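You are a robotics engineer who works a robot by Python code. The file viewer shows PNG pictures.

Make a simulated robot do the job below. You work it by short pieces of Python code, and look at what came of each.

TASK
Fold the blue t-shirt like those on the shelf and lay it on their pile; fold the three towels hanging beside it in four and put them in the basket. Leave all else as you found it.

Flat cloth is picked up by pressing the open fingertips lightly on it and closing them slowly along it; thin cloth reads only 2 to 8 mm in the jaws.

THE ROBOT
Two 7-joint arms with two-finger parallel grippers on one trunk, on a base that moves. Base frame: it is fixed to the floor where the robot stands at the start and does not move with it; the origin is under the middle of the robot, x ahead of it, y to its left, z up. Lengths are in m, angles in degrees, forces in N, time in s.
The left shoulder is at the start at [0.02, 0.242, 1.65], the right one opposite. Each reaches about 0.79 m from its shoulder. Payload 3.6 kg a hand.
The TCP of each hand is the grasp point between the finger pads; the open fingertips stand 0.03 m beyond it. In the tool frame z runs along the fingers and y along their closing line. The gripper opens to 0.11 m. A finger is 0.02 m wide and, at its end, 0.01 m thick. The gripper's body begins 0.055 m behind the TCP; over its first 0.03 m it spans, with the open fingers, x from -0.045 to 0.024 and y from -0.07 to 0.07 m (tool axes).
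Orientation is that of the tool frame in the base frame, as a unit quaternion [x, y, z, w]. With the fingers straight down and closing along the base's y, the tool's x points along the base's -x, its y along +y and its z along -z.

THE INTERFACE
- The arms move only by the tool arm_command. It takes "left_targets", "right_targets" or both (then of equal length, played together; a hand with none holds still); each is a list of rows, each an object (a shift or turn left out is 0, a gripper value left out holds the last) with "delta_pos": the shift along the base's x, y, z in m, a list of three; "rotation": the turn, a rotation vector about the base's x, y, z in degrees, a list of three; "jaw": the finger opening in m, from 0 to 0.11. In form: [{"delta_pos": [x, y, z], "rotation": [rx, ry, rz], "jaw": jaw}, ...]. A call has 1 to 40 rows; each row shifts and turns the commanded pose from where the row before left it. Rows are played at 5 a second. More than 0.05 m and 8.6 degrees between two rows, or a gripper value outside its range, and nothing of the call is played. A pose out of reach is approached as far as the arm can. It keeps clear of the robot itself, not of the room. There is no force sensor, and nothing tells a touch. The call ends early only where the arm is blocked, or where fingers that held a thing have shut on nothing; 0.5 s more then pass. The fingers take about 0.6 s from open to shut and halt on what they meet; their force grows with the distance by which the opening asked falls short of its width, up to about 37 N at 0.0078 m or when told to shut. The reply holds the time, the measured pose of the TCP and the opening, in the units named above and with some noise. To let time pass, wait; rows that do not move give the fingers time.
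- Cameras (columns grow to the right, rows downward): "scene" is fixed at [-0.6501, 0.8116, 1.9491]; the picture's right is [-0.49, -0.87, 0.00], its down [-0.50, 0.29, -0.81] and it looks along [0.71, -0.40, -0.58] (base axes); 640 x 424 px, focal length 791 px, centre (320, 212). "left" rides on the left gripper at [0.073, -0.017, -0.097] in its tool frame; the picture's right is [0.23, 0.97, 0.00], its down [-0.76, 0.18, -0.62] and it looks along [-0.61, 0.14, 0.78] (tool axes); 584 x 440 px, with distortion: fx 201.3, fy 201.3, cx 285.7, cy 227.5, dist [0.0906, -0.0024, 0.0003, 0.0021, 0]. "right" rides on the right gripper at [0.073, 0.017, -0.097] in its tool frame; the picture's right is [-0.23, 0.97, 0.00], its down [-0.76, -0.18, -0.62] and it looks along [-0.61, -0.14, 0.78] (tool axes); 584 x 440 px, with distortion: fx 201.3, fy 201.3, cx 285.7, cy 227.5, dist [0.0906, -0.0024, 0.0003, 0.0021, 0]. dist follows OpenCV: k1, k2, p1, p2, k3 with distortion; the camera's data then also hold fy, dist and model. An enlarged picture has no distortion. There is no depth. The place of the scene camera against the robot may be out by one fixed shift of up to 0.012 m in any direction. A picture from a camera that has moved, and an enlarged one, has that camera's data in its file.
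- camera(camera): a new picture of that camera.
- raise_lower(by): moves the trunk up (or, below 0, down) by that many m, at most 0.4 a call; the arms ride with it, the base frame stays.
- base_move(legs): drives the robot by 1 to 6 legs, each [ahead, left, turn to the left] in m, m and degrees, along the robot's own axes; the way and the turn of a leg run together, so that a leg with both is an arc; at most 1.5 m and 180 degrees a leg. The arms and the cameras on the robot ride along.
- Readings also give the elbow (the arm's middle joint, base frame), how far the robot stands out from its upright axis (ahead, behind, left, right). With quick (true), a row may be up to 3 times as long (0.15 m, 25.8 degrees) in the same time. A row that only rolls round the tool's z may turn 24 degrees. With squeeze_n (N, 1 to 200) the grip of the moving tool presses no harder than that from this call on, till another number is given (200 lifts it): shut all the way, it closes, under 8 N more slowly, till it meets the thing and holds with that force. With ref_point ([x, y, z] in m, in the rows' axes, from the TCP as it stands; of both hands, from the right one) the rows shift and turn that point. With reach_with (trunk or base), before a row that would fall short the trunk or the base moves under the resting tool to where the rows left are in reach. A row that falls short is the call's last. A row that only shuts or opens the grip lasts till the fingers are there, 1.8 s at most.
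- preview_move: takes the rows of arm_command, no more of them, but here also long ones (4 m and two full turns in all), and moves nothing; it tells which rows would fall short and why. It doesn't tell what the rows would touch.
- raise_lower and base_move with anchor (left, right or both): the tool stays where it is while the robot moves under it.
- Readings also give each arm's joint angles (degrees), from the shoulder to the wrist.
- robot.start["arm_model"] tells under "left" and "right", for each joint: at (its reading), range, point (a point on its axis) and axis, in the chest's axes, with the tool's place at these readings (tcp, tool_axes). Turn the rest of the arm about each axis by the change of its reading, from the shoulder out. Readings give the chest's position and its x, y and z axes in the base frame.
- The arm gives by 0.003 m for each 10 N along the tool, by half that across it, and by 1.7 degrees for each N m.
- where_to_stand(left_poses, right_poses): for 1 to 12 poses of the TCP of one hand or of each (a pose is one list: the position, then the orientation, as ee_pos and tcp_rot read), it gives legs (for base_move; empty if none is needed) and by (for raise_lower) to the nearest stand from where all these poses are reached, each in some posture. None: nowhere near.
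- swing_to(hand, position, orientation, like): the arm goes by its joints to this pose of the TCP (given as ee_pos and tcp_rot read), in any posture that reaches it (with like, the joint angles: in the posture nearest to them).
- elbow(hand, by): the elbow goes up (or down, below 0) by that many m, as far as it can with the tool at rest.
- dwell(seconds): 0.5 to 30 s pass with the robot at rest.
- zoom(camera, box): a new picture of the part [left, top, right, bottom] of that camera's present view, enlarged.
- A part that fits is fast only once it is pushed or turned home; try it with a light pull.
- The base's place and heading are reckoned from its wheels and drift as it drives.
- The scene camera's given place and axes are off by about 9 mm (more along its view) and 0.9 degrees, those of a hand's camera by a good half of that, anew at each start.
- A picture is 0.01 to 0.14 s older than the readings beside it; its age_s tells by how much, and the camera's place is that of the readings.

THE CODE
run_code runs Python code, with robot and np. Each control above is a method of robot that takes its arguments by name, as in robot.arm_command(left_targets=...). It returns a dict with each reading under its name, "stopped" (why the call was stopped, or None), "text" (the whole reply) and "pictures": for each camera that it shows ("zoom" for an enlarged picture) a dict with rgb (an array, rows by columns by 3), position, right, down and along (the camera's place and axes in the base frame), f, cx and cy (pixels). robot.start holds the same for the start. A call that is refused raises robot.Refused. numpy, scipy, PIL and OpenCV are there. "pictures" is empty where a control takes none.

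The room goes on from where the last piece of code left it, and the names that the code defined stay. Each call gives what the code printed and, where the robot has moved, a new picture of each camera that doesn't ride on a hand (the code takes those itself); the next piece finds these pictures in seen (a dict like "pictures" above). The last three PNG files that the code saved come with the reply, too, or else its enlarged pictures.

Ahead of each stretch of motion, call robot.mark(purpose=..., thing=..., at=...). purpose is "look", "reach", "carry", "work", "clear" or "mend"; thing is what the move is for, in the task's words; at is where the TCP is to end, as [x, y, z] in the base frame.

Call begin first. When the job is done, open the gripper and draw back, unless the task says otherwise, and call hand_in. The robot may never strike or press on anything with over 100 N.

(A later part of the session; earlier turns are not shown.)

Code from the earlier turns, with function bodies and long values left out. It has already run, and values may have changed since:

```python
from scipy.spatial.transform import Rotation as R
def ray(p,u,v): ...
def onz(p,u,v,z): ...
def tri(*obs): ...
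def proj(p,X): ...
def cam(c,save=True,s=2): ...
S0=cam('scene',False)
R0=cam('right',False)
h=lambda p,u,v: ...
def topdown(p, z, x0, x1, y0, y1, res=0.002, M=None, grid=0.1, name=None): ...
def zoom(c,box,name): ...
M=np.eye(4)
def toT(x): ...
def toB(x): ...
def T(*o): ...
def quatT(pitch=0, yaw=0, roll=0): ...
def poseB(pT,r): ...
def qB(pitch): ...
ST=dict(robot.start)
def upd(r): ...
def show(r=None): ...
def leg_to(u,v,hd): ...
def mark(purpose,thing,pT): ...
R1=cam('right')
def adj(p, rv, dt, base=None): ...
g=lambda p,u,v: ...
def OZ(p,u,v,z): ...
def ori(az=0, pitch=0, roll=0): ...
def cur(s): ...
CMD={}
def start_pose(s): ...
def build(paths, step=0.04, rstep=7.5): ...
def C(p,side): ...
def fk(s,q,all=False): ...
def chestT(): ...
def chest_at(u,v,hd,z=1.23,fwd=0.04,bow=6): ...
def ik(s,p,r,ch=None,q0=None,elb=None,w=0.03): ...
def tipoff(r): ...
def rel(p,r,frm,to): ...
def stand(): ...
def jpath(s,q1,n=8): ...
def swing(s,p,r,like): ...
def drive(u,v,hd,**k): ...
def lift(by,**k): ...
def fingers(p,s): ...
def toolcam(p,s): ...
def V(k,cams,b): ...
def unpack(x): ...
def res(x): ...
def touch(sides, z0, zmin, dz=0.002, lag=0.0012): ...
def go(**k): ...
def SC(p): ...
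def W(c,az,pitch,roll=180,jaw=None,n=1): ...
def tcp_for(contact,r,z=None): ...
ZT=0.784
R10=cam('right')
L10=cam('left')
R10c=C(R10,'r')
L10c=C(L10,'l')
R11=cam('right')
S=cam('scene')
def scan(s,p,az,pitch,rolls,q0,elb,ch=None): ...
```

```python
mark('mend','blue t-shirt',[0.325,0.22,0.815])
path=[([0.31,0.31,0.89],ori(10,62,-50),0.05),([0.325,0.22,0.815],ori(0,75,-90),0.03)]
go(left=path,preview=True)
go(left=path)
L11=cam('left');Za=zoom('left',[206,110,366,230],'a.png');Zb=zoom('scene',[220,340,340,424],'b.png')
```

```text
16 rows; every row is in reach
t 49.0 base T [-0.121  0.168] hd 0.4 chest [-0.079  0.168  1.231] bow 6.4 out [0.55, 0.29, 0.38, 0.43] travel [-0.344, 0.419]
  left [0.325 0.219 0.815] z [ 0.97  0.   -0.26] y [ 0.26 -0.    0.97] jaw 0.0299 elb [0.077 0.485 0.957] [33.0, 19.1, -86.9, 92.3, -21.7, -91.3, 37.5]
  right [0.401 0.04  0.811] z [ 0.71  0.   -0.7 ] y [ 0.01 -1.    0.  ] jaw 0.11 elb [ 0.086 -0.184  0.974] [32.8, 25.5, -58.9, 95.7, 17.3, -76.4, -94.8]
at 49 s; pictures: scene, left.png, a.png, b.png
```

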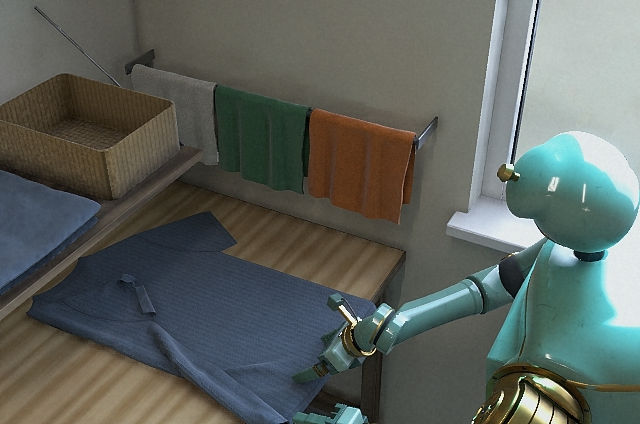

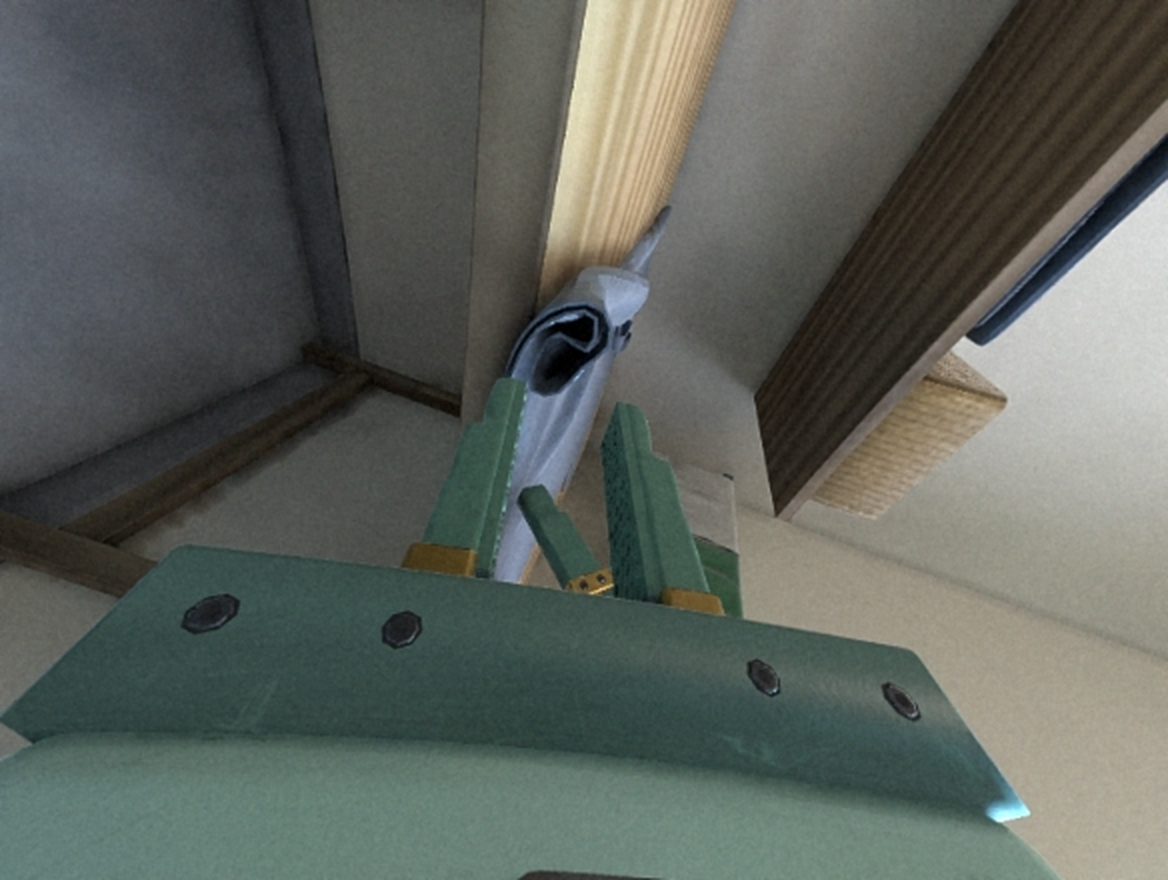

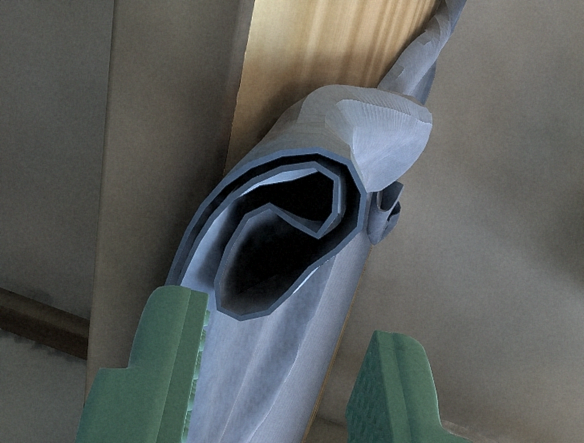

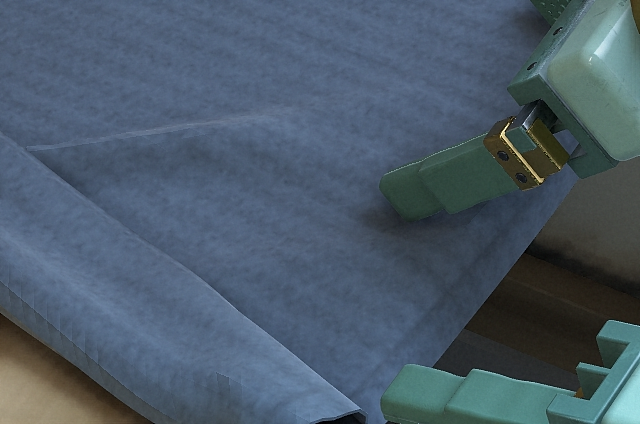

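```python
Zac=C(Za,'l');R12=cam('right',False);R12c=C(R12,'r')
print('loop end',T((Zac,265,312),h(R12c,140,608)),T((Zac,265,312),(SC(Zb),362,412)))
def OU(p,px,py,u,ax=0):
    o,d=ray(p,px,py);o=toT(o);d=toT(d);return (o+d*(u-o[ax])/d[ax]).round(4)
for u in [0.37,0.38]:
  for n,xy in dict(top=(330,260),top2=(360,205),end=(240,318),bot=(220,285),apex=(270,208),base=(180,275),base_in=(205,240),left=(300,150)).items(): print(u,n,OU(Zac,*xy,u))
```

```text
loop end (array([0.38 , 0.205, 0.793]), [0.007, 0.007]) (array([0.373, 0.212, 0.8  ]), [0.0029, 0.0029])
0.37 top [0.37   0.2328 0.8102]
0.37 top2 [0.37   0.2453 0.8127]
0.37 end [0.37   0.2133 0.7949]
0.37 bot [0.37   0.2192 0.7892]
0.37 apex [0.37   0.2389 0.796 ]
0.37 base [0.37   0.2182 0.7801]
0.37 base_in [0.37   0.2279 0.7842]
0.37 left [0.37   0.2514 0.799 ]
0.38 top [0.38   0.2283 0.8091]
0.38 top2 [0.38   0.2417 0.8117]
0.38 end [0.38   0.2073 0.7927]
0.38 bot [0.38   0.2137 0.7865]
0.38 apex [0.38   0.2349 0.7938]
0.38 base [0.38   0.2127 0.7768]
0.38 base_in [0.38   0.223  0.7812]
0.38 left [0.38   0.2482 0.7971]
at 49 s; pictures: none, as the robot has not moved
```

```python
def tcp_finger(tipc,r,j,sgn):
    Q=r.as_matrix();return np.array(tipc)-sgn*(j/2+0.005)*Q[:,1]-0.03*Q[:,2]
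r=ori(-10,85,-120);print(r.as_matrix().round(2))
go(left=[(tcp_finger([0.368,0.226,0.798],r,0.025,-1),r,0.025,4)])
Za=zoom('left',[206,110,366,230],'a.png');Zac=C(Za,'l')
```

```text
[[ 0.19 -0.01  0.98]
 [ 0.85 -0.51 -0.17]
 [ 0.5   0.86 -0.09]]
t 50.6 base T [-0.121  0.168] hd 0.4 chest [-0.079  0.168  1.23 ] bow 6.4 out [0.55, 0.29, 0.4, 0.43] travel [-0.344, 0.419]
  left [0.338 0.222 0.815] z [ 0.98 -0.17 -0.09] y [-0.01 -0.51  0.86] jaw 0.0239 elb [0.113 0.499 0.983] [42.7, 21.6, -101.8, 87.2, -30.6, -88.5, 22.1]
  right [0.401 0.04  0.811] z [ 0.71  0.   -0.7 ] y [ 0.01 -1.    0.  ] jaw 0.11 elb [ 0.085 -0.185  0.973] [32.8, 25.5, -58.9, 95.8, 17.3, -76.5, -94.8]
at 51 s; pictures: scene, a.png
```

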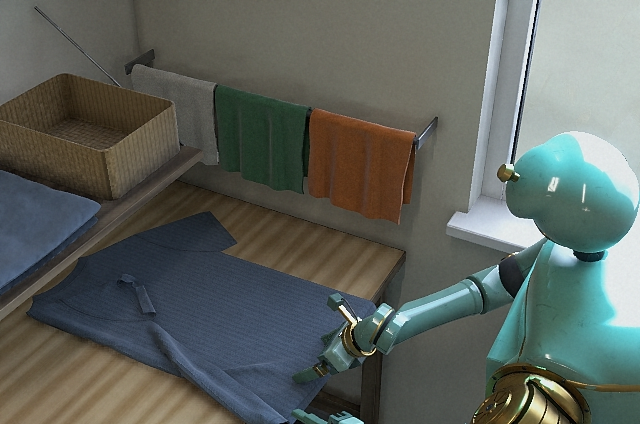

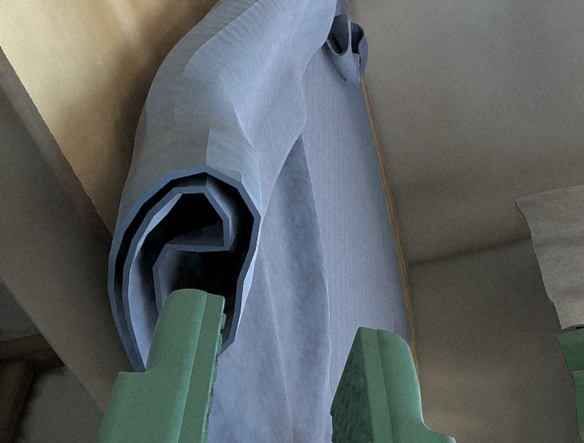

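```python
Q=r.as_matrix()
go(left=[(CMD['left'][0]+0.026*Q[:,2]+[0,-0.002,0.003],None,None,3),(CMD['left'][0]+0.026*Q[:,2]+[0,-0.002,0.003]-0.008*Q[:,1],None,0.0,4),(None,None,None,2)])
Za=zoom('left',[206,110,366,230],'a.png');S=cam('scene')
```

```text
t 52.5 base T [-0.121  0.168] hd 0.4 chest [-0.079  0.168  1.23 ] bow 6.4 out [0.55, 0.29, 0.39, 0.43] travel [-0.344, 0.419]
  left [0.364 0.22  0.809] z [ 0.98 -0.17 -0.09] y [-0.01 -0.5   0.86] jaw 0.0 elb [0.121 0.488 0.986] [44.4, 19.6, -101.5, 81.5, -31.6, -84.1, 23.5]
  right [0.401 0.04  0.811] z [ 0.71  0.   -0.7 ] y [ 0.01 -1.    0.  ] jaw 0.11 elb [ 0.085 -0.185  0.973] [32.8, 25.5, -58.9, 95.8, 17.3, -76.5, -94.8]
at 53 s; pictures: scene, a.png, scene.png
```

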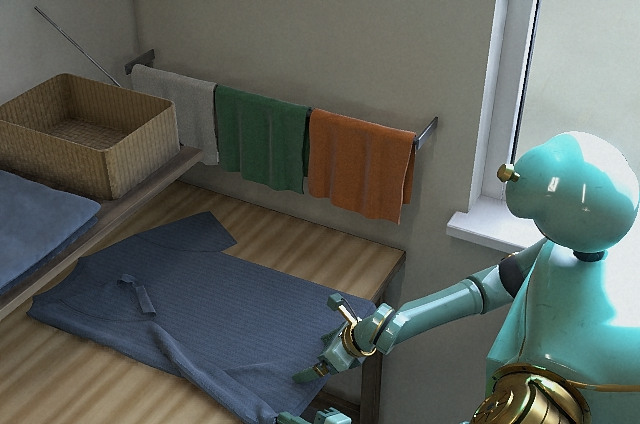

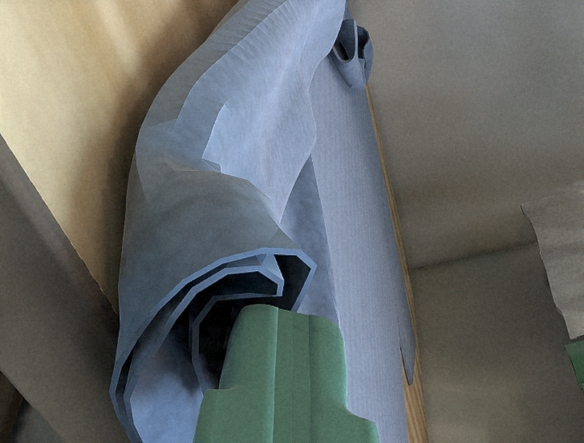

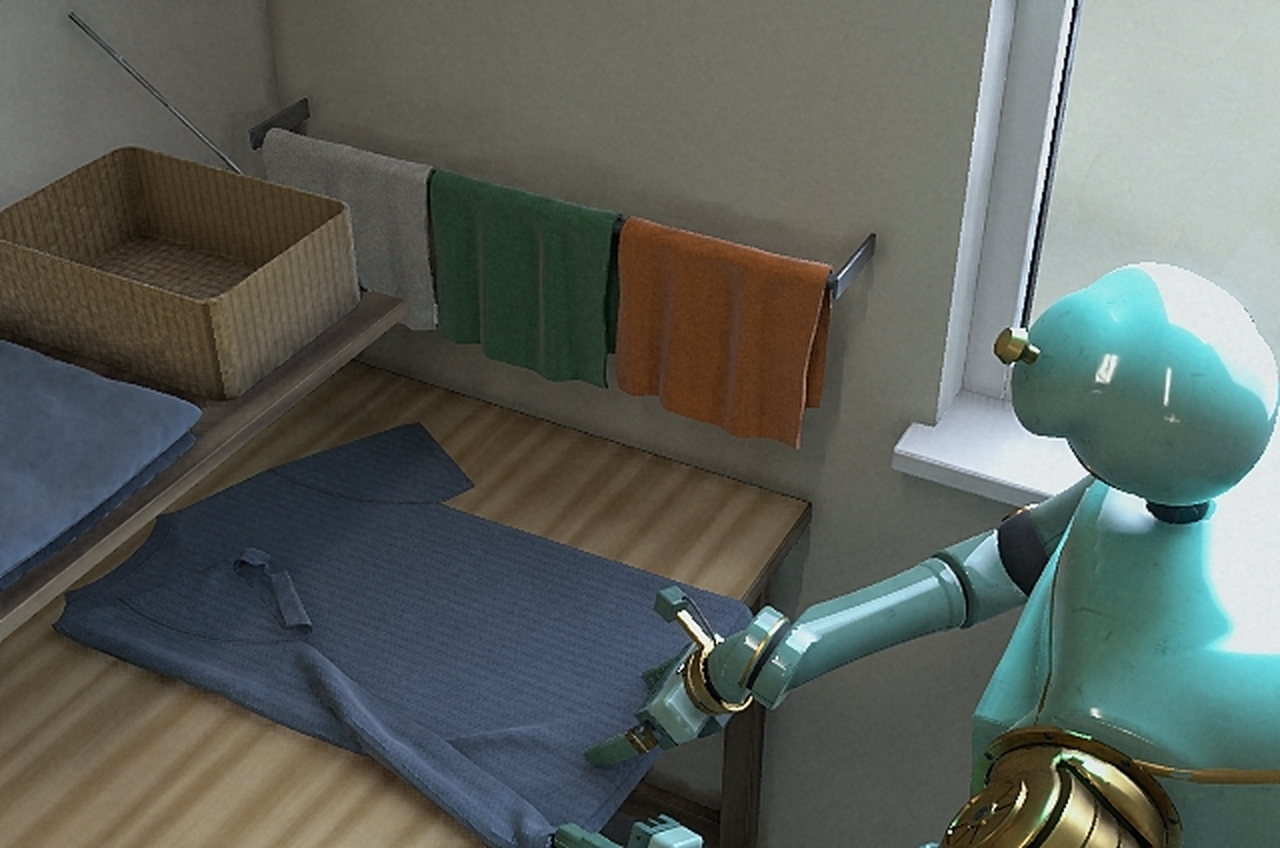

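```python
go(left=[(CMD['left'][0]+[-0.012,-0.02,0.014],None,None,3)])
Za=zoom('left',[206,110,366,260],'a.png');Zb=zoom('scene',[220,340,340,424],'b.png')
```

```text
t 53.5 base T [-0.121  0.168] hd 0.4 chest [-0.079  0.168  1.23 ] bow 6.4 out [0.55, 0.29, 0.38, 0.43] travel [-0.344, 0.419]
  left [0.352 0.2   0.824] z [ 0.98 -0.18 -0.09] y [-0.01 -0.5   0.86] jaw 0.0 elb [0.123 0.481 0.985] [44.5, 18.3, -101.4, 85.1, -28.6, -87.6, 20.5]
  right [0.401 0.04  0.811] z [ 0.71  0.   -0.7 ] y [ 0.01 -1.    0.  ] jaw 0.11 elb [ 0.085 -0.185  0.973] [32.8, 25.5, -58.9, 95.9, 17.3, -76.5, -94.8]
at 54 s; pictures: scene, a.png, b.png
```

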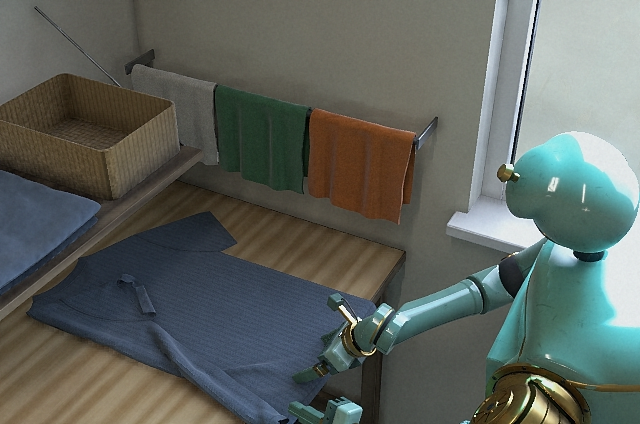

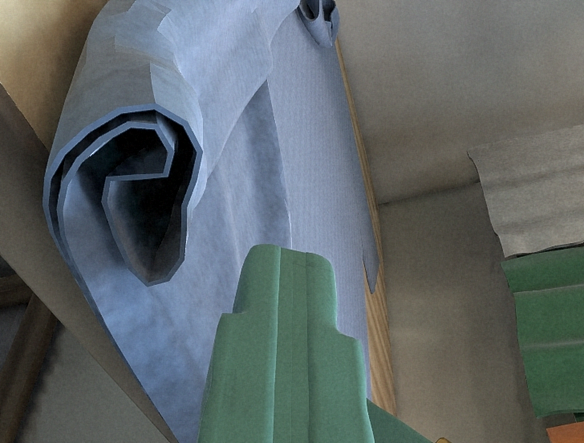

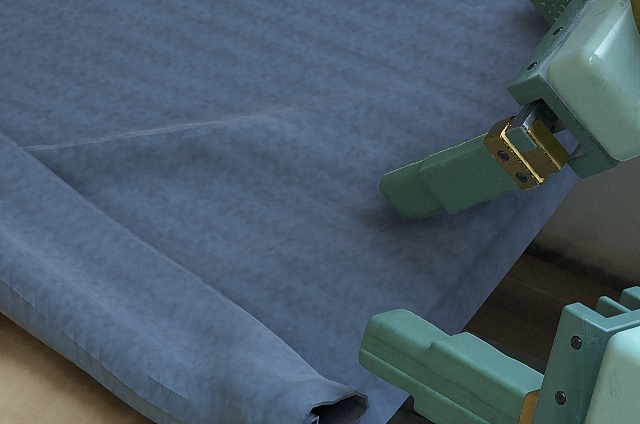

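```python
Zac=C(Za,'l');R12=cam('right');R12c=C(R12,'r')
print('loop end',T((Zac,152,284),(SC(Zb),366,404)))
for u in [0.375,0.385]:
  for n,xy in dict(top=(200,160),end=(152,284),bot=(122,258),apex=(106,180),base=(85,285),base2=(130,370),base3=(165,440)).items(): print(u,n,OU(Zac,*xy,u))
topdown(R12c,0.80,0.34,0.55,0.1,0.28,M=M,res=0.0003,grid=0.02,name='a.png');
```

```text
loop end (array([0.377, 0.202, 0.793]), [0.0025, 0.0025])
0.375 top [0.375  0.2338 0.818 ]
0.375 end [0.375  0.2071 0.7944]
0.375 bot [0.375  0.2159 0.7917]
0.375 apex [0.375  0.2346 0.7986]
0.375 base [0.375  0.2108 0.7792]
0.375 base2 [0.375  0.1796 0.7737]
0.375 base3 [0.375  0.1447 0.767 ]
0.385 top [0.385  0.2282 0.8141]
0.385 end [0.385  0.1988 0.788 ]
0.385 bot [0.385  0.2085 0.785 ]
0.385 apex [0.385  0.2291 0.7927]
0.385 base [0.385  0.2029 0.7713]
0.385 base2 [0.385  0.1685 0.7653]
0.385 base3 [0.385  0.13   0.7578]
at 54 s; pictures: right.png, a.png
```

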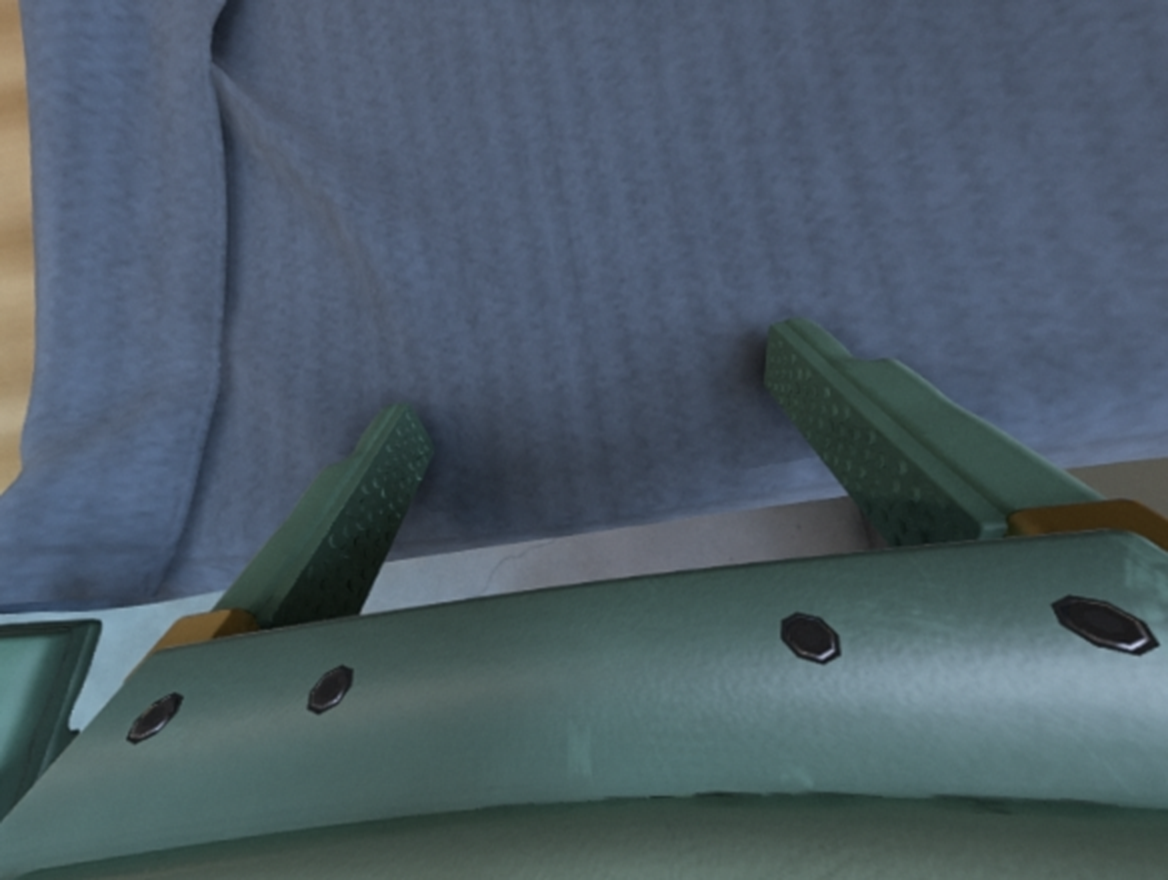

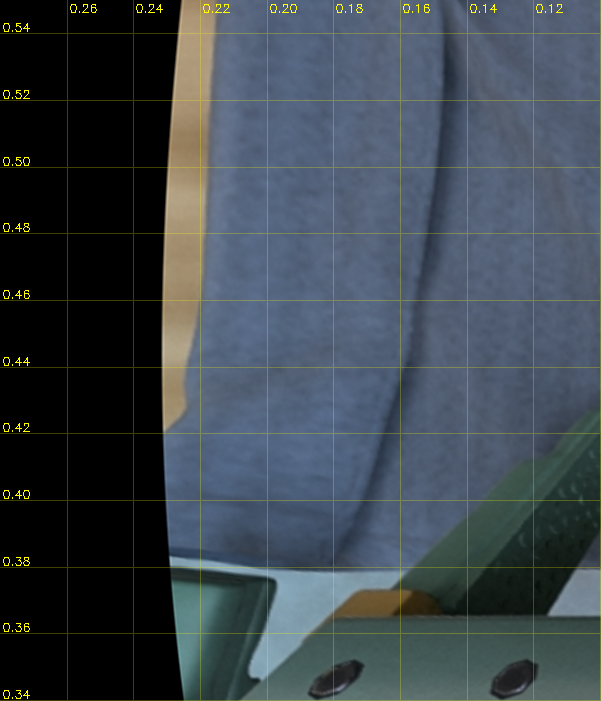

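```python
print('sill',T(h(C(R0,'r'),540,312),h(C(R1,'r'),335,410),h(SC(S0),893,455)), 'reveal',T(h(C(R0,'r'),488,335),h(C(R1,'r'),281,431)))
pl=[([0.36,0.205,0.85],ori(-10,70,-150),0.05),W([0.415,0.192,0.825],-12,55,-180,0.05)]
pr=[([0.385,0.0,0.85],ori(0,55,165),0.08),([0.325,-0.13,0.81],ori(0,80,100),0.05)]
go(left=pl,right=pr,preview=True)
go(left=pl,right=pr)
L12=cam('left');R12=cam('right')
```

```text
sill (array([ 0.287, -0.343,  0.912]), [0.0017, 0.0046, 0.0032]) reveal (array([ 0.261, -0.4  ,  0.933]), [0.0007, 0.0007])
15 rows; every row is in reach
t 57.1 base T [-0.121  0.168] hd 0.4 chest [-0.079  0.168  1.231] bow 6.4 out [0.55, 0.29, 0.38, 0.4] travel [-0.344, 0.419]
  left [0.396 0.196 0.85 ] z [ 0.8  -0.17 -0.57] y [-0.21 -0.98 -0.  ] jaw 0.0499 elb [0.215 0.48  1.099] [73.5, 17.6, -114.1, 96.1, 22.7, -77.7, -52.2]
  right [ 0.324 -0.13   0.81 ] z [ 0.99  0.   -0.17] y [-0.17 -0.17 -0.97] jaw 0.0499 elb [-0.133 -0.169  0.94 ] [-13.7, 18.4, -7.1, 98.5, -94.4, -12.0, 17.7]
at 57 s; pictures: scene, left.png, right.png
```

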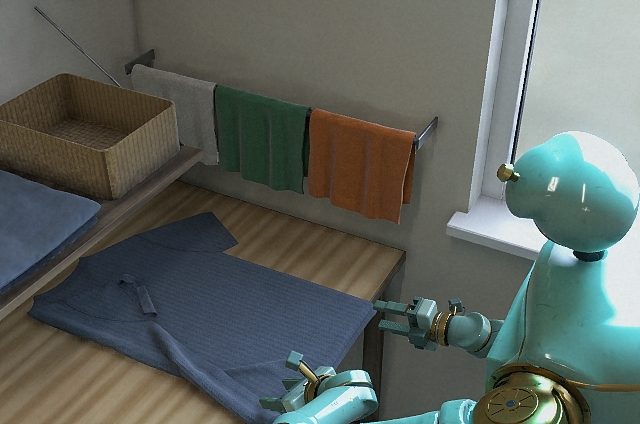

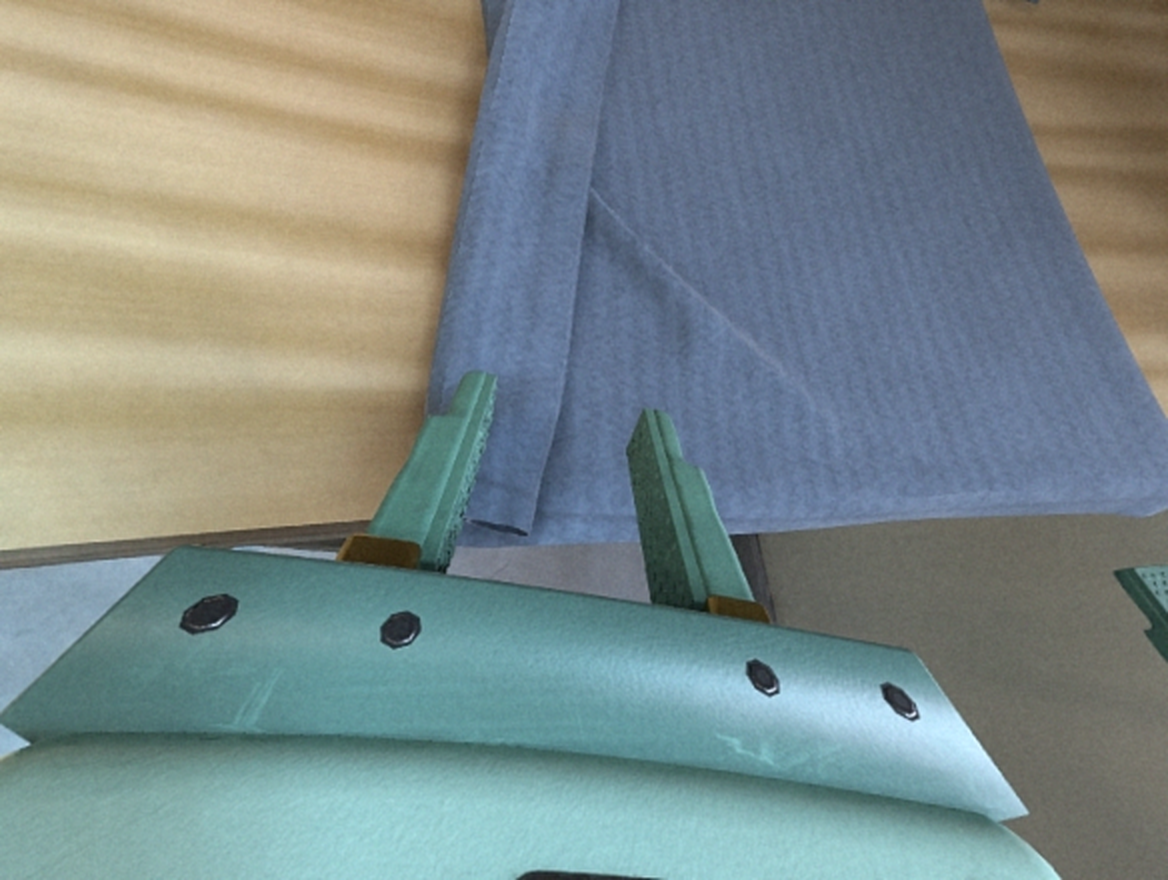

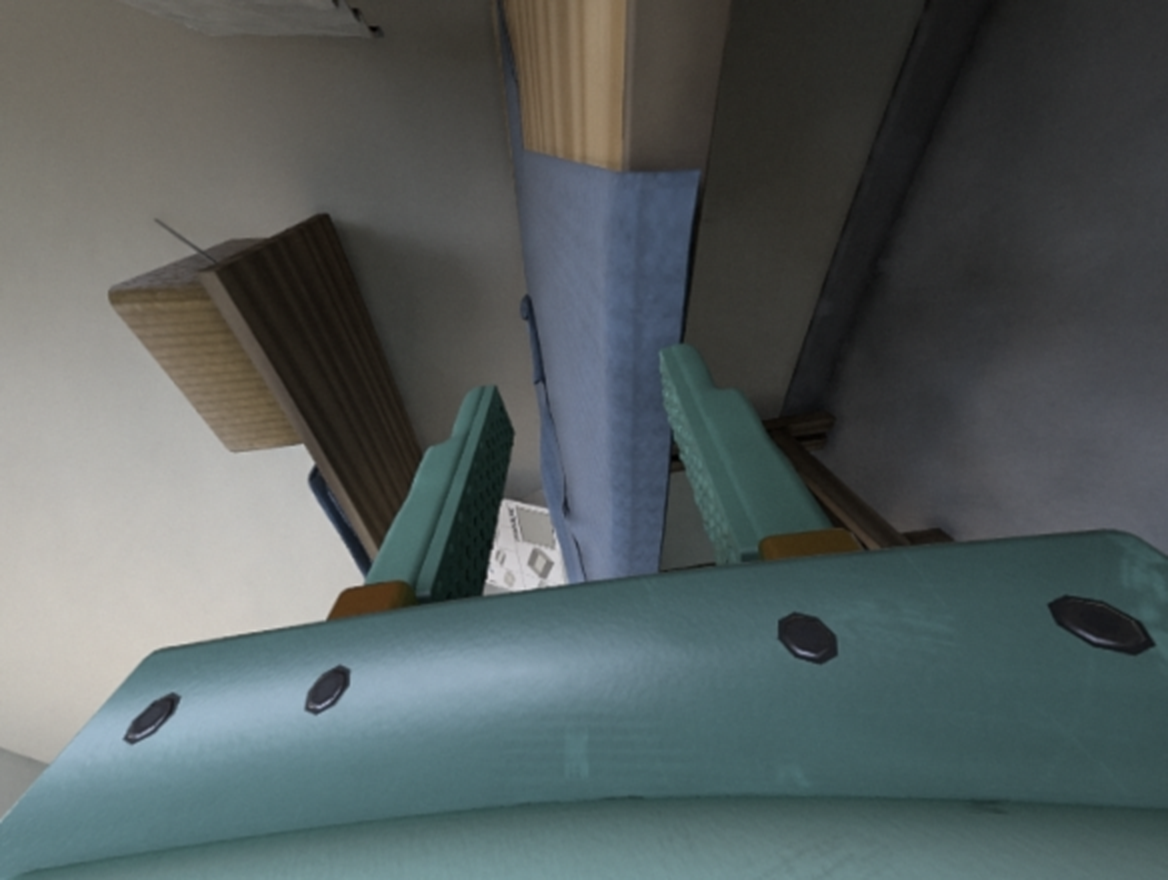

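```python
L12c=C(L12,'l');R12c=C(R12,'r')
print('flap edge',OZ(*h(L12c,548,450),0.795),OZ(*h(L12c,530,530),0.795),'left wall',OZ(*h(L12c,430,400),0.795),'right edge',OZ(*h(L12c,1160,405),ZT),OZ(*h(L12c,990,10),ZT),'table edge',OZ(*h(L12c,300,526),0.78))
print('hem corner',OU(*h(R12c,699,170),0.383),OU(*h(R12c,699,170),0.39),'table edge',OZ(*h(R12c,624,160),0.78),'bottom',OU(*h(R12c,709,160),0.395))
go(left=[W([0.412,0.19,0.789],-12,55,-180,0.045,n=3),W([0.412,0.192,0.789],-12,55,-180,0.0,n=7),(None,None,None,2)])
L13=cam('left')
```

```text
flap edge [0.417 0.192 0.795] [0.383 0.201 0.795] left wall [0.44  0.242 0.795] right edge [ 0.444 -0.169  0.784] [ 0.758 -0.16   0.784] table edge [0.391 0.291 0.78 ]
hem corner [ 0.383  -0.1824  0.7631] [ 0.39   -0.1817  0.76  ] table edge [ 0.405 -0.185  0.78 ] bottom [ 0.395  -0.1834  0.7549]
t 60.6 base T [-0.121  0.168] hd 0.4 chest [-0.079  0.168  1.231] bow 6.4 out [0.54, 0.29, 0.37, 0.4] travel [-0.344, 0.419]
  left [0.393 0.195 0.814] z [ 0.8  -0.17 -0.58] y [-0.21 -0.98 -0.  ] jaw 0.0021 elb [0.208 0.469 1.078] [69.5, 15.6, -115.4, 89.9, 17.8, -74.3, -50.7]
  right [ 0.325 -0.13   0.81 ] z [ 0.99  0.   -0.17] y [-0.17 -0.17 -0.97] jaw 0.0499 elb [-0.133 -0.169  0.94 ] [-13.7, 18.4, -7.1, 98.5, -94.3, -12.1, 17.5]
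at 61 s; pictures: scene, left.png
```

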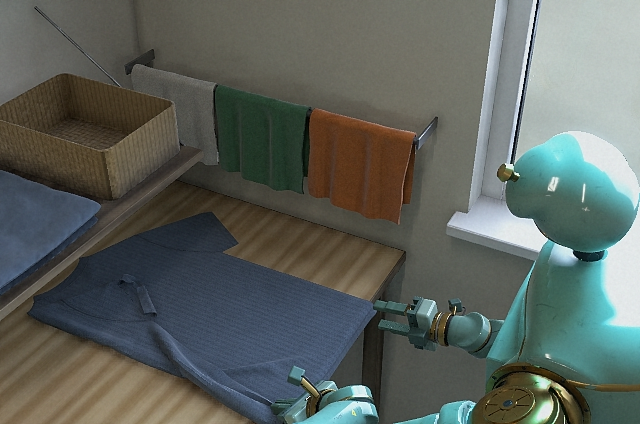

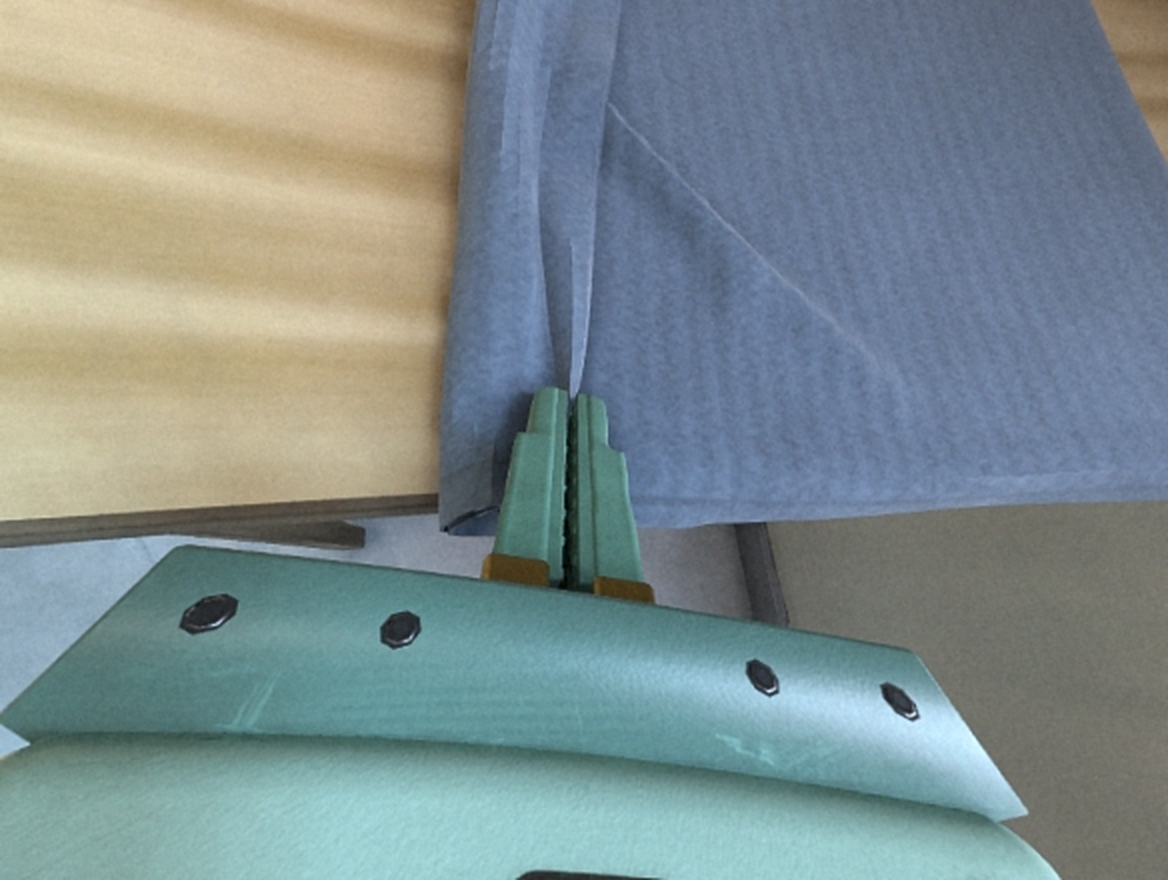

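```python
def Wr(c,r,jaw=None,n=1): 
    return (np.array(c)-0.03*r.as_matrix()[:,2],r,jaw,n)
Rx=lambda a:R.from_euler('x',a,degrees=True)
mark('work','blue t-shirt',[0.39,0.10,0.815])
go(left=[Wr([0.415,0.175,0.825],Rx(8)*ori(-8,55,-180),n=3),Wr([0.412,0.135,0.825],Rx(20)*ori(-4,57,-180),n=3),Wr([0.41,0.108,0.808],Rx(30)*ori(0,60,-180),n=3)])
L13=cam('left');S=cam('scene',False);topdown(SC(S),ZT+0.004,0.35,1.15,-0.42,0.5,M=M,res=0.001,grid=0.05,name='b.png');
```

```text
t 62.9 base T [-0.121  0.168] hd 0.4 chest [-0.079  0.168  1.231] bow 6.4 out [0.53, 0.29, 0.31, 0.4] travel [-0.344, 0.419]
  left [0.384 0.099 0.821] z [ 0.87  0.25 -0.43] y [ 0.   -0.87 -0.5 ] jaw 0.0018 elb [0.169 0.297 1.048] [60.3, -16.3, -113.9, 55.1, 36.4, -105.3, -60.8]
  right [ 0.325 -0.13   0.81 ] z [ 0.99  0.   -0.17] y [-0.17 -0.17 -0.97] jaw 0.0499 elb [-0.133 -0.17   0.94 ] [-13.7, 18.5, -7.2, 98.4, -94.4, -12.2, 17.7]
at 63 s; pictures: scene, left.png, b.png
```

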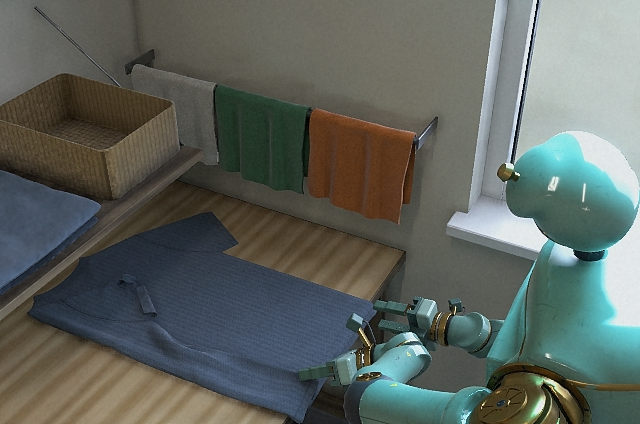

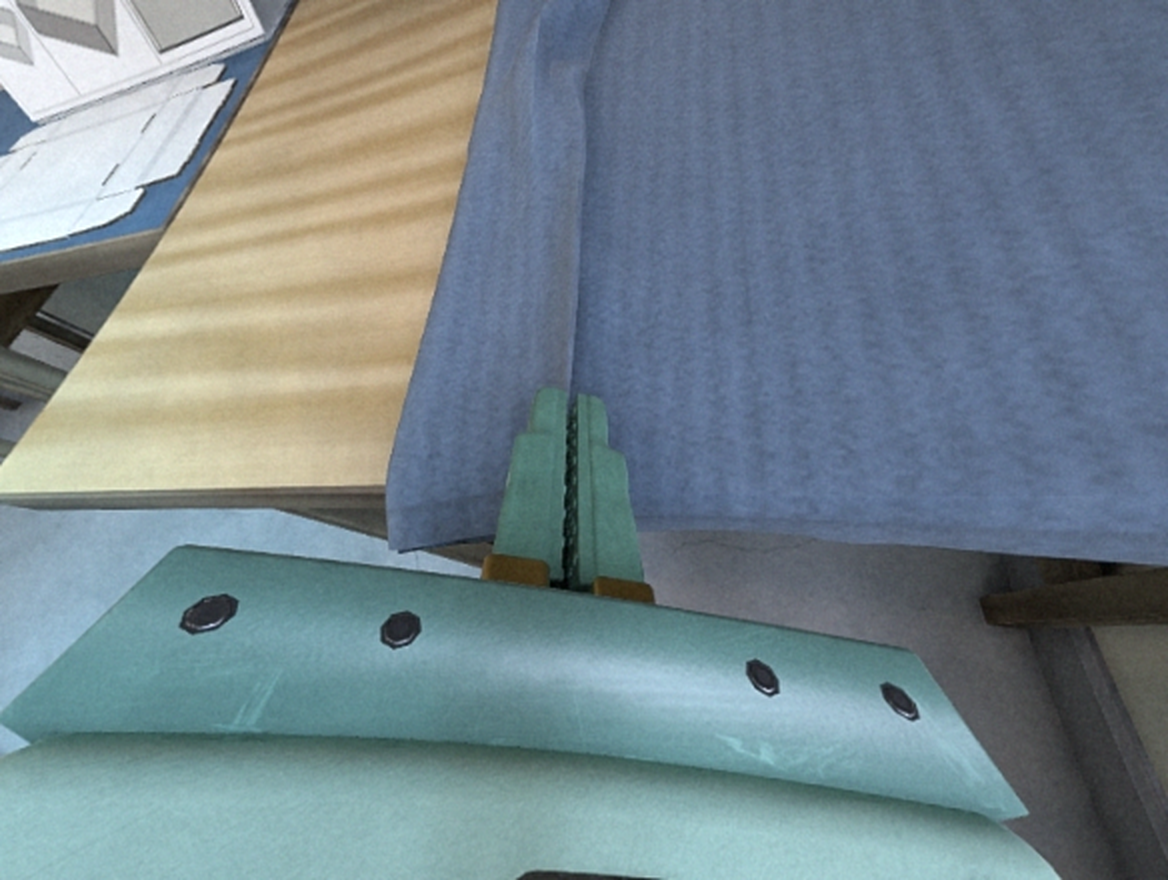

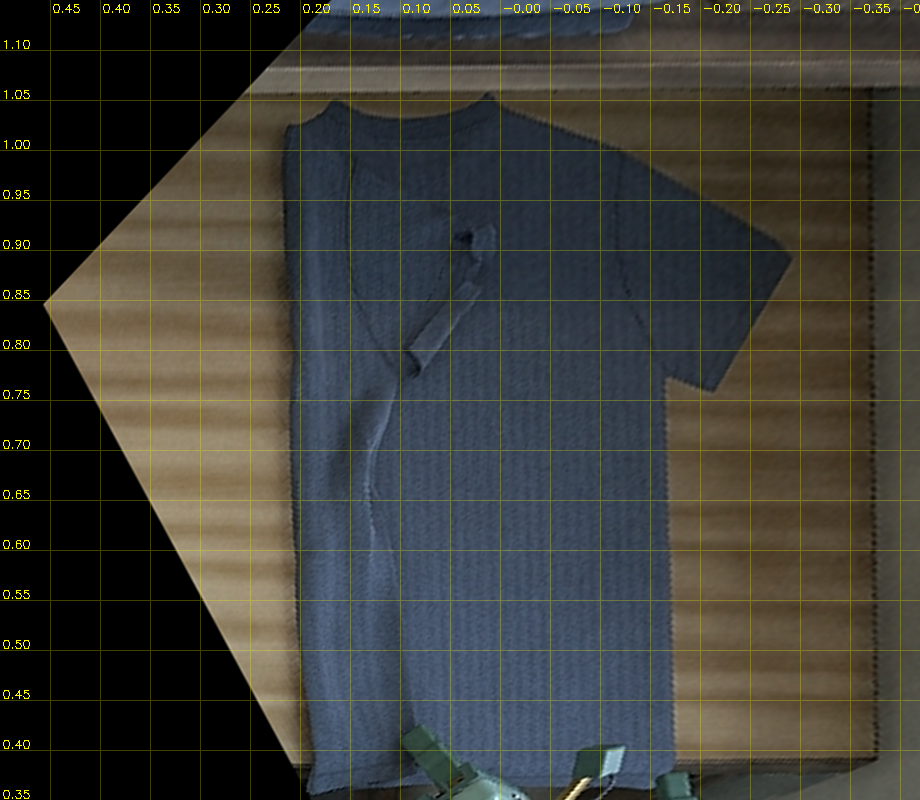

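```python
r=Rx(30)*ori(0,60,-180)
go(left=[Wr([0.41,0.116,0.798],r,n=2),Wr([0.41,0.106,0.799],r,jaw=0.02,n=3)],quiet=True)
mark('clear','blue t-shirt',[0.37,0.22,0.90])
go(left=[Wr([0.405,0.085,0.803],r,n=2),Wr([0.395,0.09,0.85],Rx(18)*ori(0,55,-180),jaw=0.04),W([0.40,0.22,0.90],-10,50,-180,0.04)])
L13=cam('left');Zs=zoom('scene',[20,230,340,424],'a.png')
```

```text
t 66.7 base T [-0.121  0.168] hd 0.3 chest [-0.079  0.168  1.231] bow 6.4 out [0.53, 0.29, 0.42, 0.4] travel [-0.344, 0.419]
  left [0.383 0.222 0.926] z [ 0.76 -0.13 -0.64] y [-0.18 -0.98 -0.  ] jaw 0.0403 elb [0.205 0.527 1.112] [73.5, 27.2, -99.5, 111.7, 38.1, -88.8, -63.5]
  right [ 0.325 -0.13   0.81 ] z [ 0.99  0.   -0.17] y [-0.17 -0.18 -0.97] jaw 0.0499 elb [-0.133 -0.17   0.94 ] [-13.7, 18.6, -7.3, 98.4, -94.5, -12.3, 17.8]
at 67 s; pictures: scene, left.png, a.png
```

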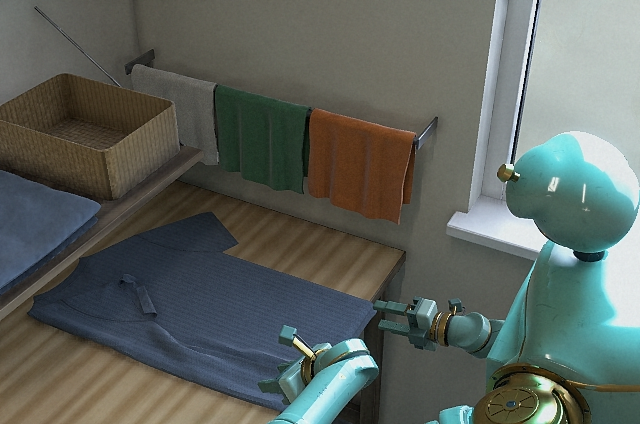

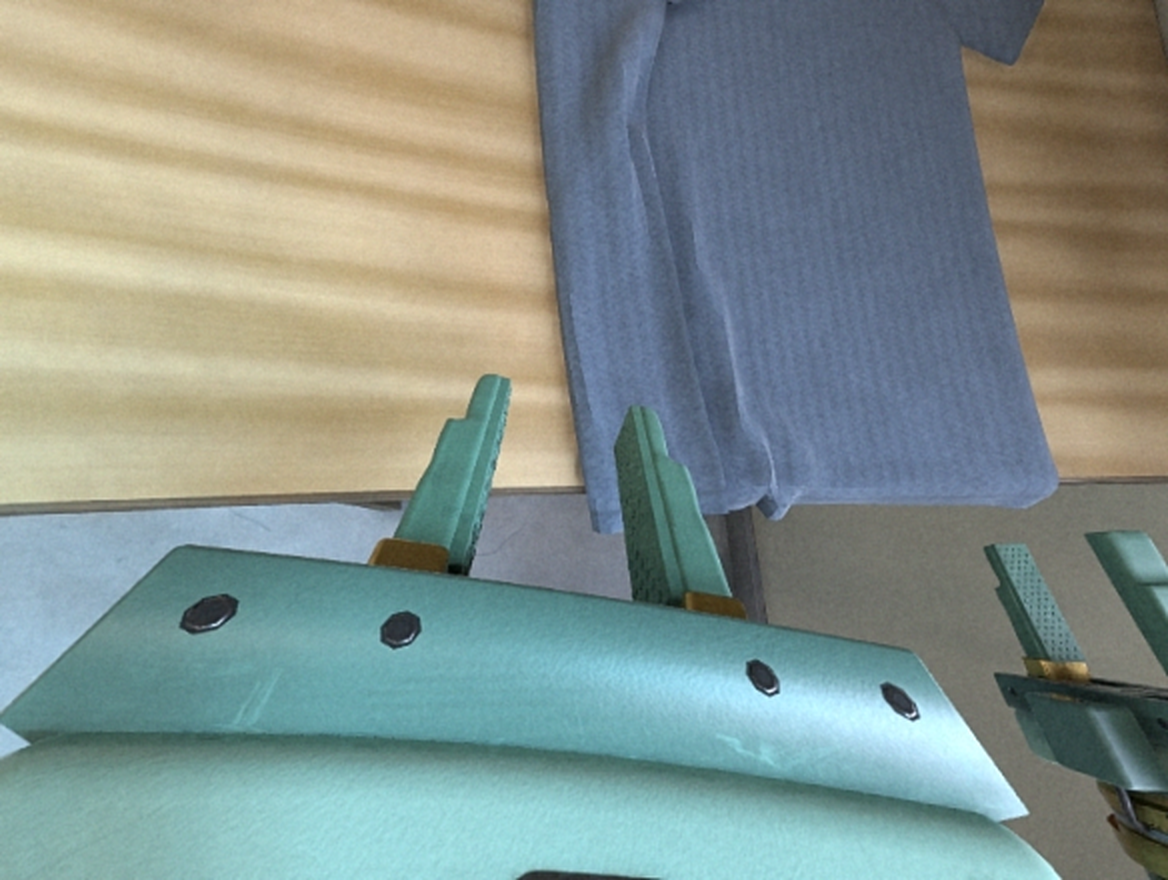

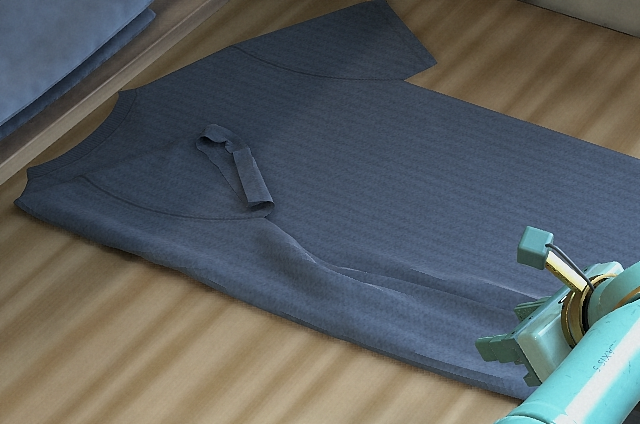

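```python
L13c=C(L13,'l')
topdown(L13c,ZT+0.002,0.33,0.82,-0.28,0.3,M=M,res=0.0006,grid=0.05,name='a.png')
Za=zoom('right',[250,40,400,200],'b.png');Zb=zoom('left',[330,180,570,300],'c.png')
```

```text
at 67 s; pictures: a.png, b.png, c.png
```

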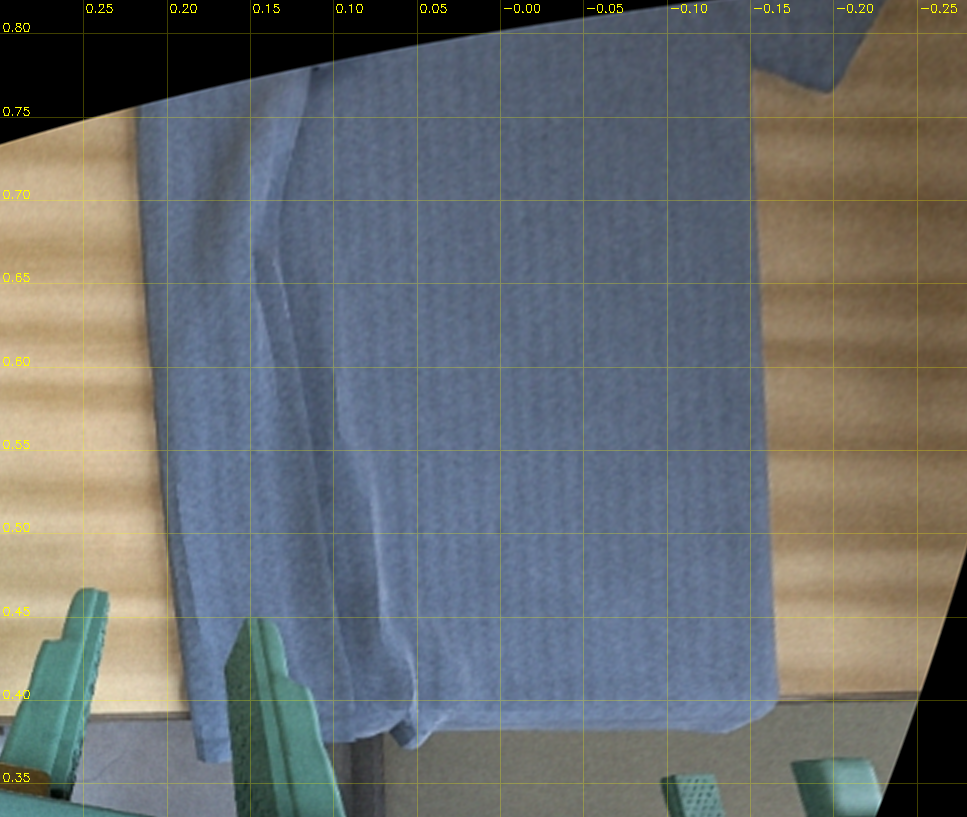

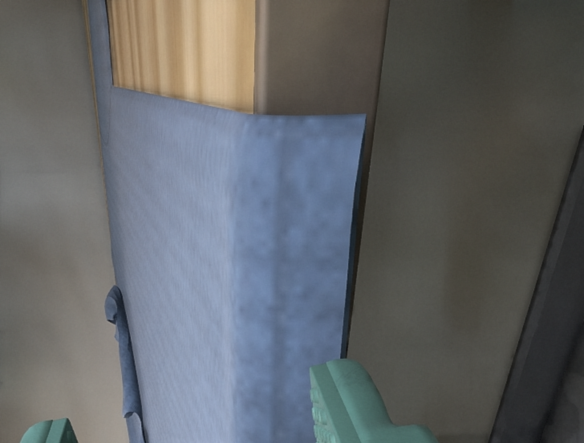

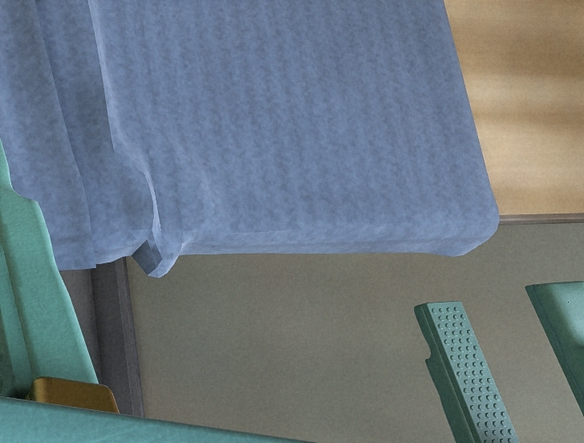

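```python
Z5c=C(Za,'r')
mark('reach','blue t-shirt',[0.365,-0.165,0.785])
r=ori(0,90,90)
go(right=[([0.345,-0.165,0.775],r,0.05,3)])
Za=zoom('right',[210,110,390,250],'a.png');Zac=C(Za,'r')
```

```text
t 67.8 base T [-0.121  0.168] hd 0.4 chest [-0.079  0.168  1.231] bow 6.4 out [0.53, 0.29, 0.42, 0.46] travel [-0.344, 0.419]
  left [0.383 0.222 0.926] z [ 0.76 -0.13 -0.64] y [-0.17 -0.98 -0.  ] jaw 0.0403 elb [0.205 0.527 1.112] [73.5, 27.1, -99.5, 111.6, 38.2, -89.0, -63.4]
  right [ 0.345 -0.165  0.775] z [ 1.  0. -0.] y [-0. -0. -1.] jaw 0.0499 elb [-0.068 -0.221  0.953] [-1.1, 30.5, -26.5, 76.0, -110.9, -42.2, 75.5]
at 68 s; pictures: scene, a.png
```

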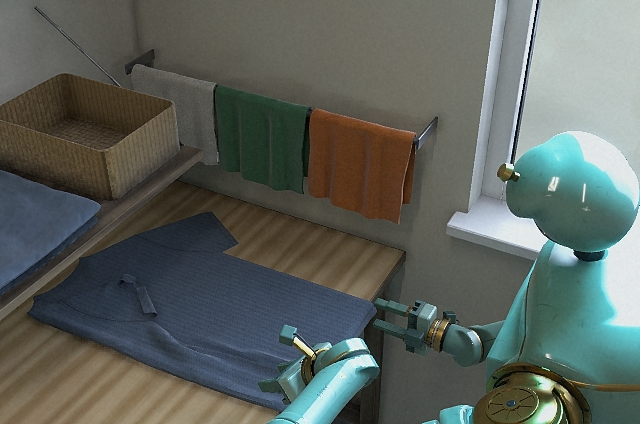

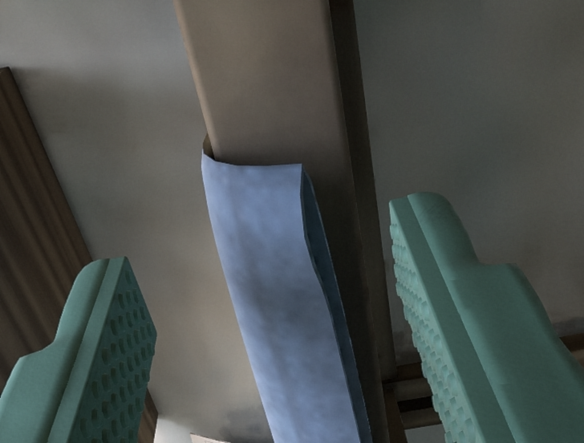

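```python
show()
print('hem corner',T((Z5c,365,114),(Zac,302,164)),'edge cross',T((Z5c,251,115),(Zac,214,158)))
for u in [0.392,0.397,0.402]:
    print(u,'top',OU(Z5c,254,30,u),OU(Zac,188,40,u),'bottom',OU(Z5c,382,40,u),OU(Zac,335,40,u))
```

```text
t 67.8 base T [-0.121  0.168] hd 0.4 chest [-0.079  0.168  1.231] bow 6.4 out [0.53, 0.29, 0.42, 0.46] travel [-0.344, 0.419]
  left [0.383 0.222 0.926] z [ 0.76 -0.13 -0.64] y [-0.17 -0.98 -0.  ] jaw 0.0403 elb [0.205 0.527 1.112] [73.5, 27.1, -99.5, 111.6, 38.2, -89.0, -63.4]
  right [ 0.345 -0.165  0.775] z [ 1.  0. -0.] y [-0. -0. -1.] jaw 0.0499 elb [-0.068 -0.221  0.953] [-1.1, 30.5, -26.5, 76.0, -110.9, -42.2, 75.5]
hem corner (array([ 0.378, -0.184,  0.765]), [0.0004, 0.0004]) edge cross (array([ 0.395, -0.183,  0.783]), [0.0004, 0.0004])
0.392 top [ 0.392  -0.1977  0.7843] [ 0.392  -0.2062  0.782 ] bottom [ 0.392  -0.1949  0.7567] [ 0.392  -0.2003  0.7554]
0.397 top [ 0.397  -0.1977  0.7829] [ 0.397  -0.2053  0.7826] bottom [ 0.397  -0.1948  0.7544] [ 0.397  -0.1992  0.755 ]
0.402 top [ 0.402  -0.1978  0.7816] [ 0.402  -0.2044  0.7832] bottom [ 0.402  -0.1948  0.7521] [ 0.402  -0.198   0.7546]
at 68 s; pictures: none, as the robot has not moved
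```

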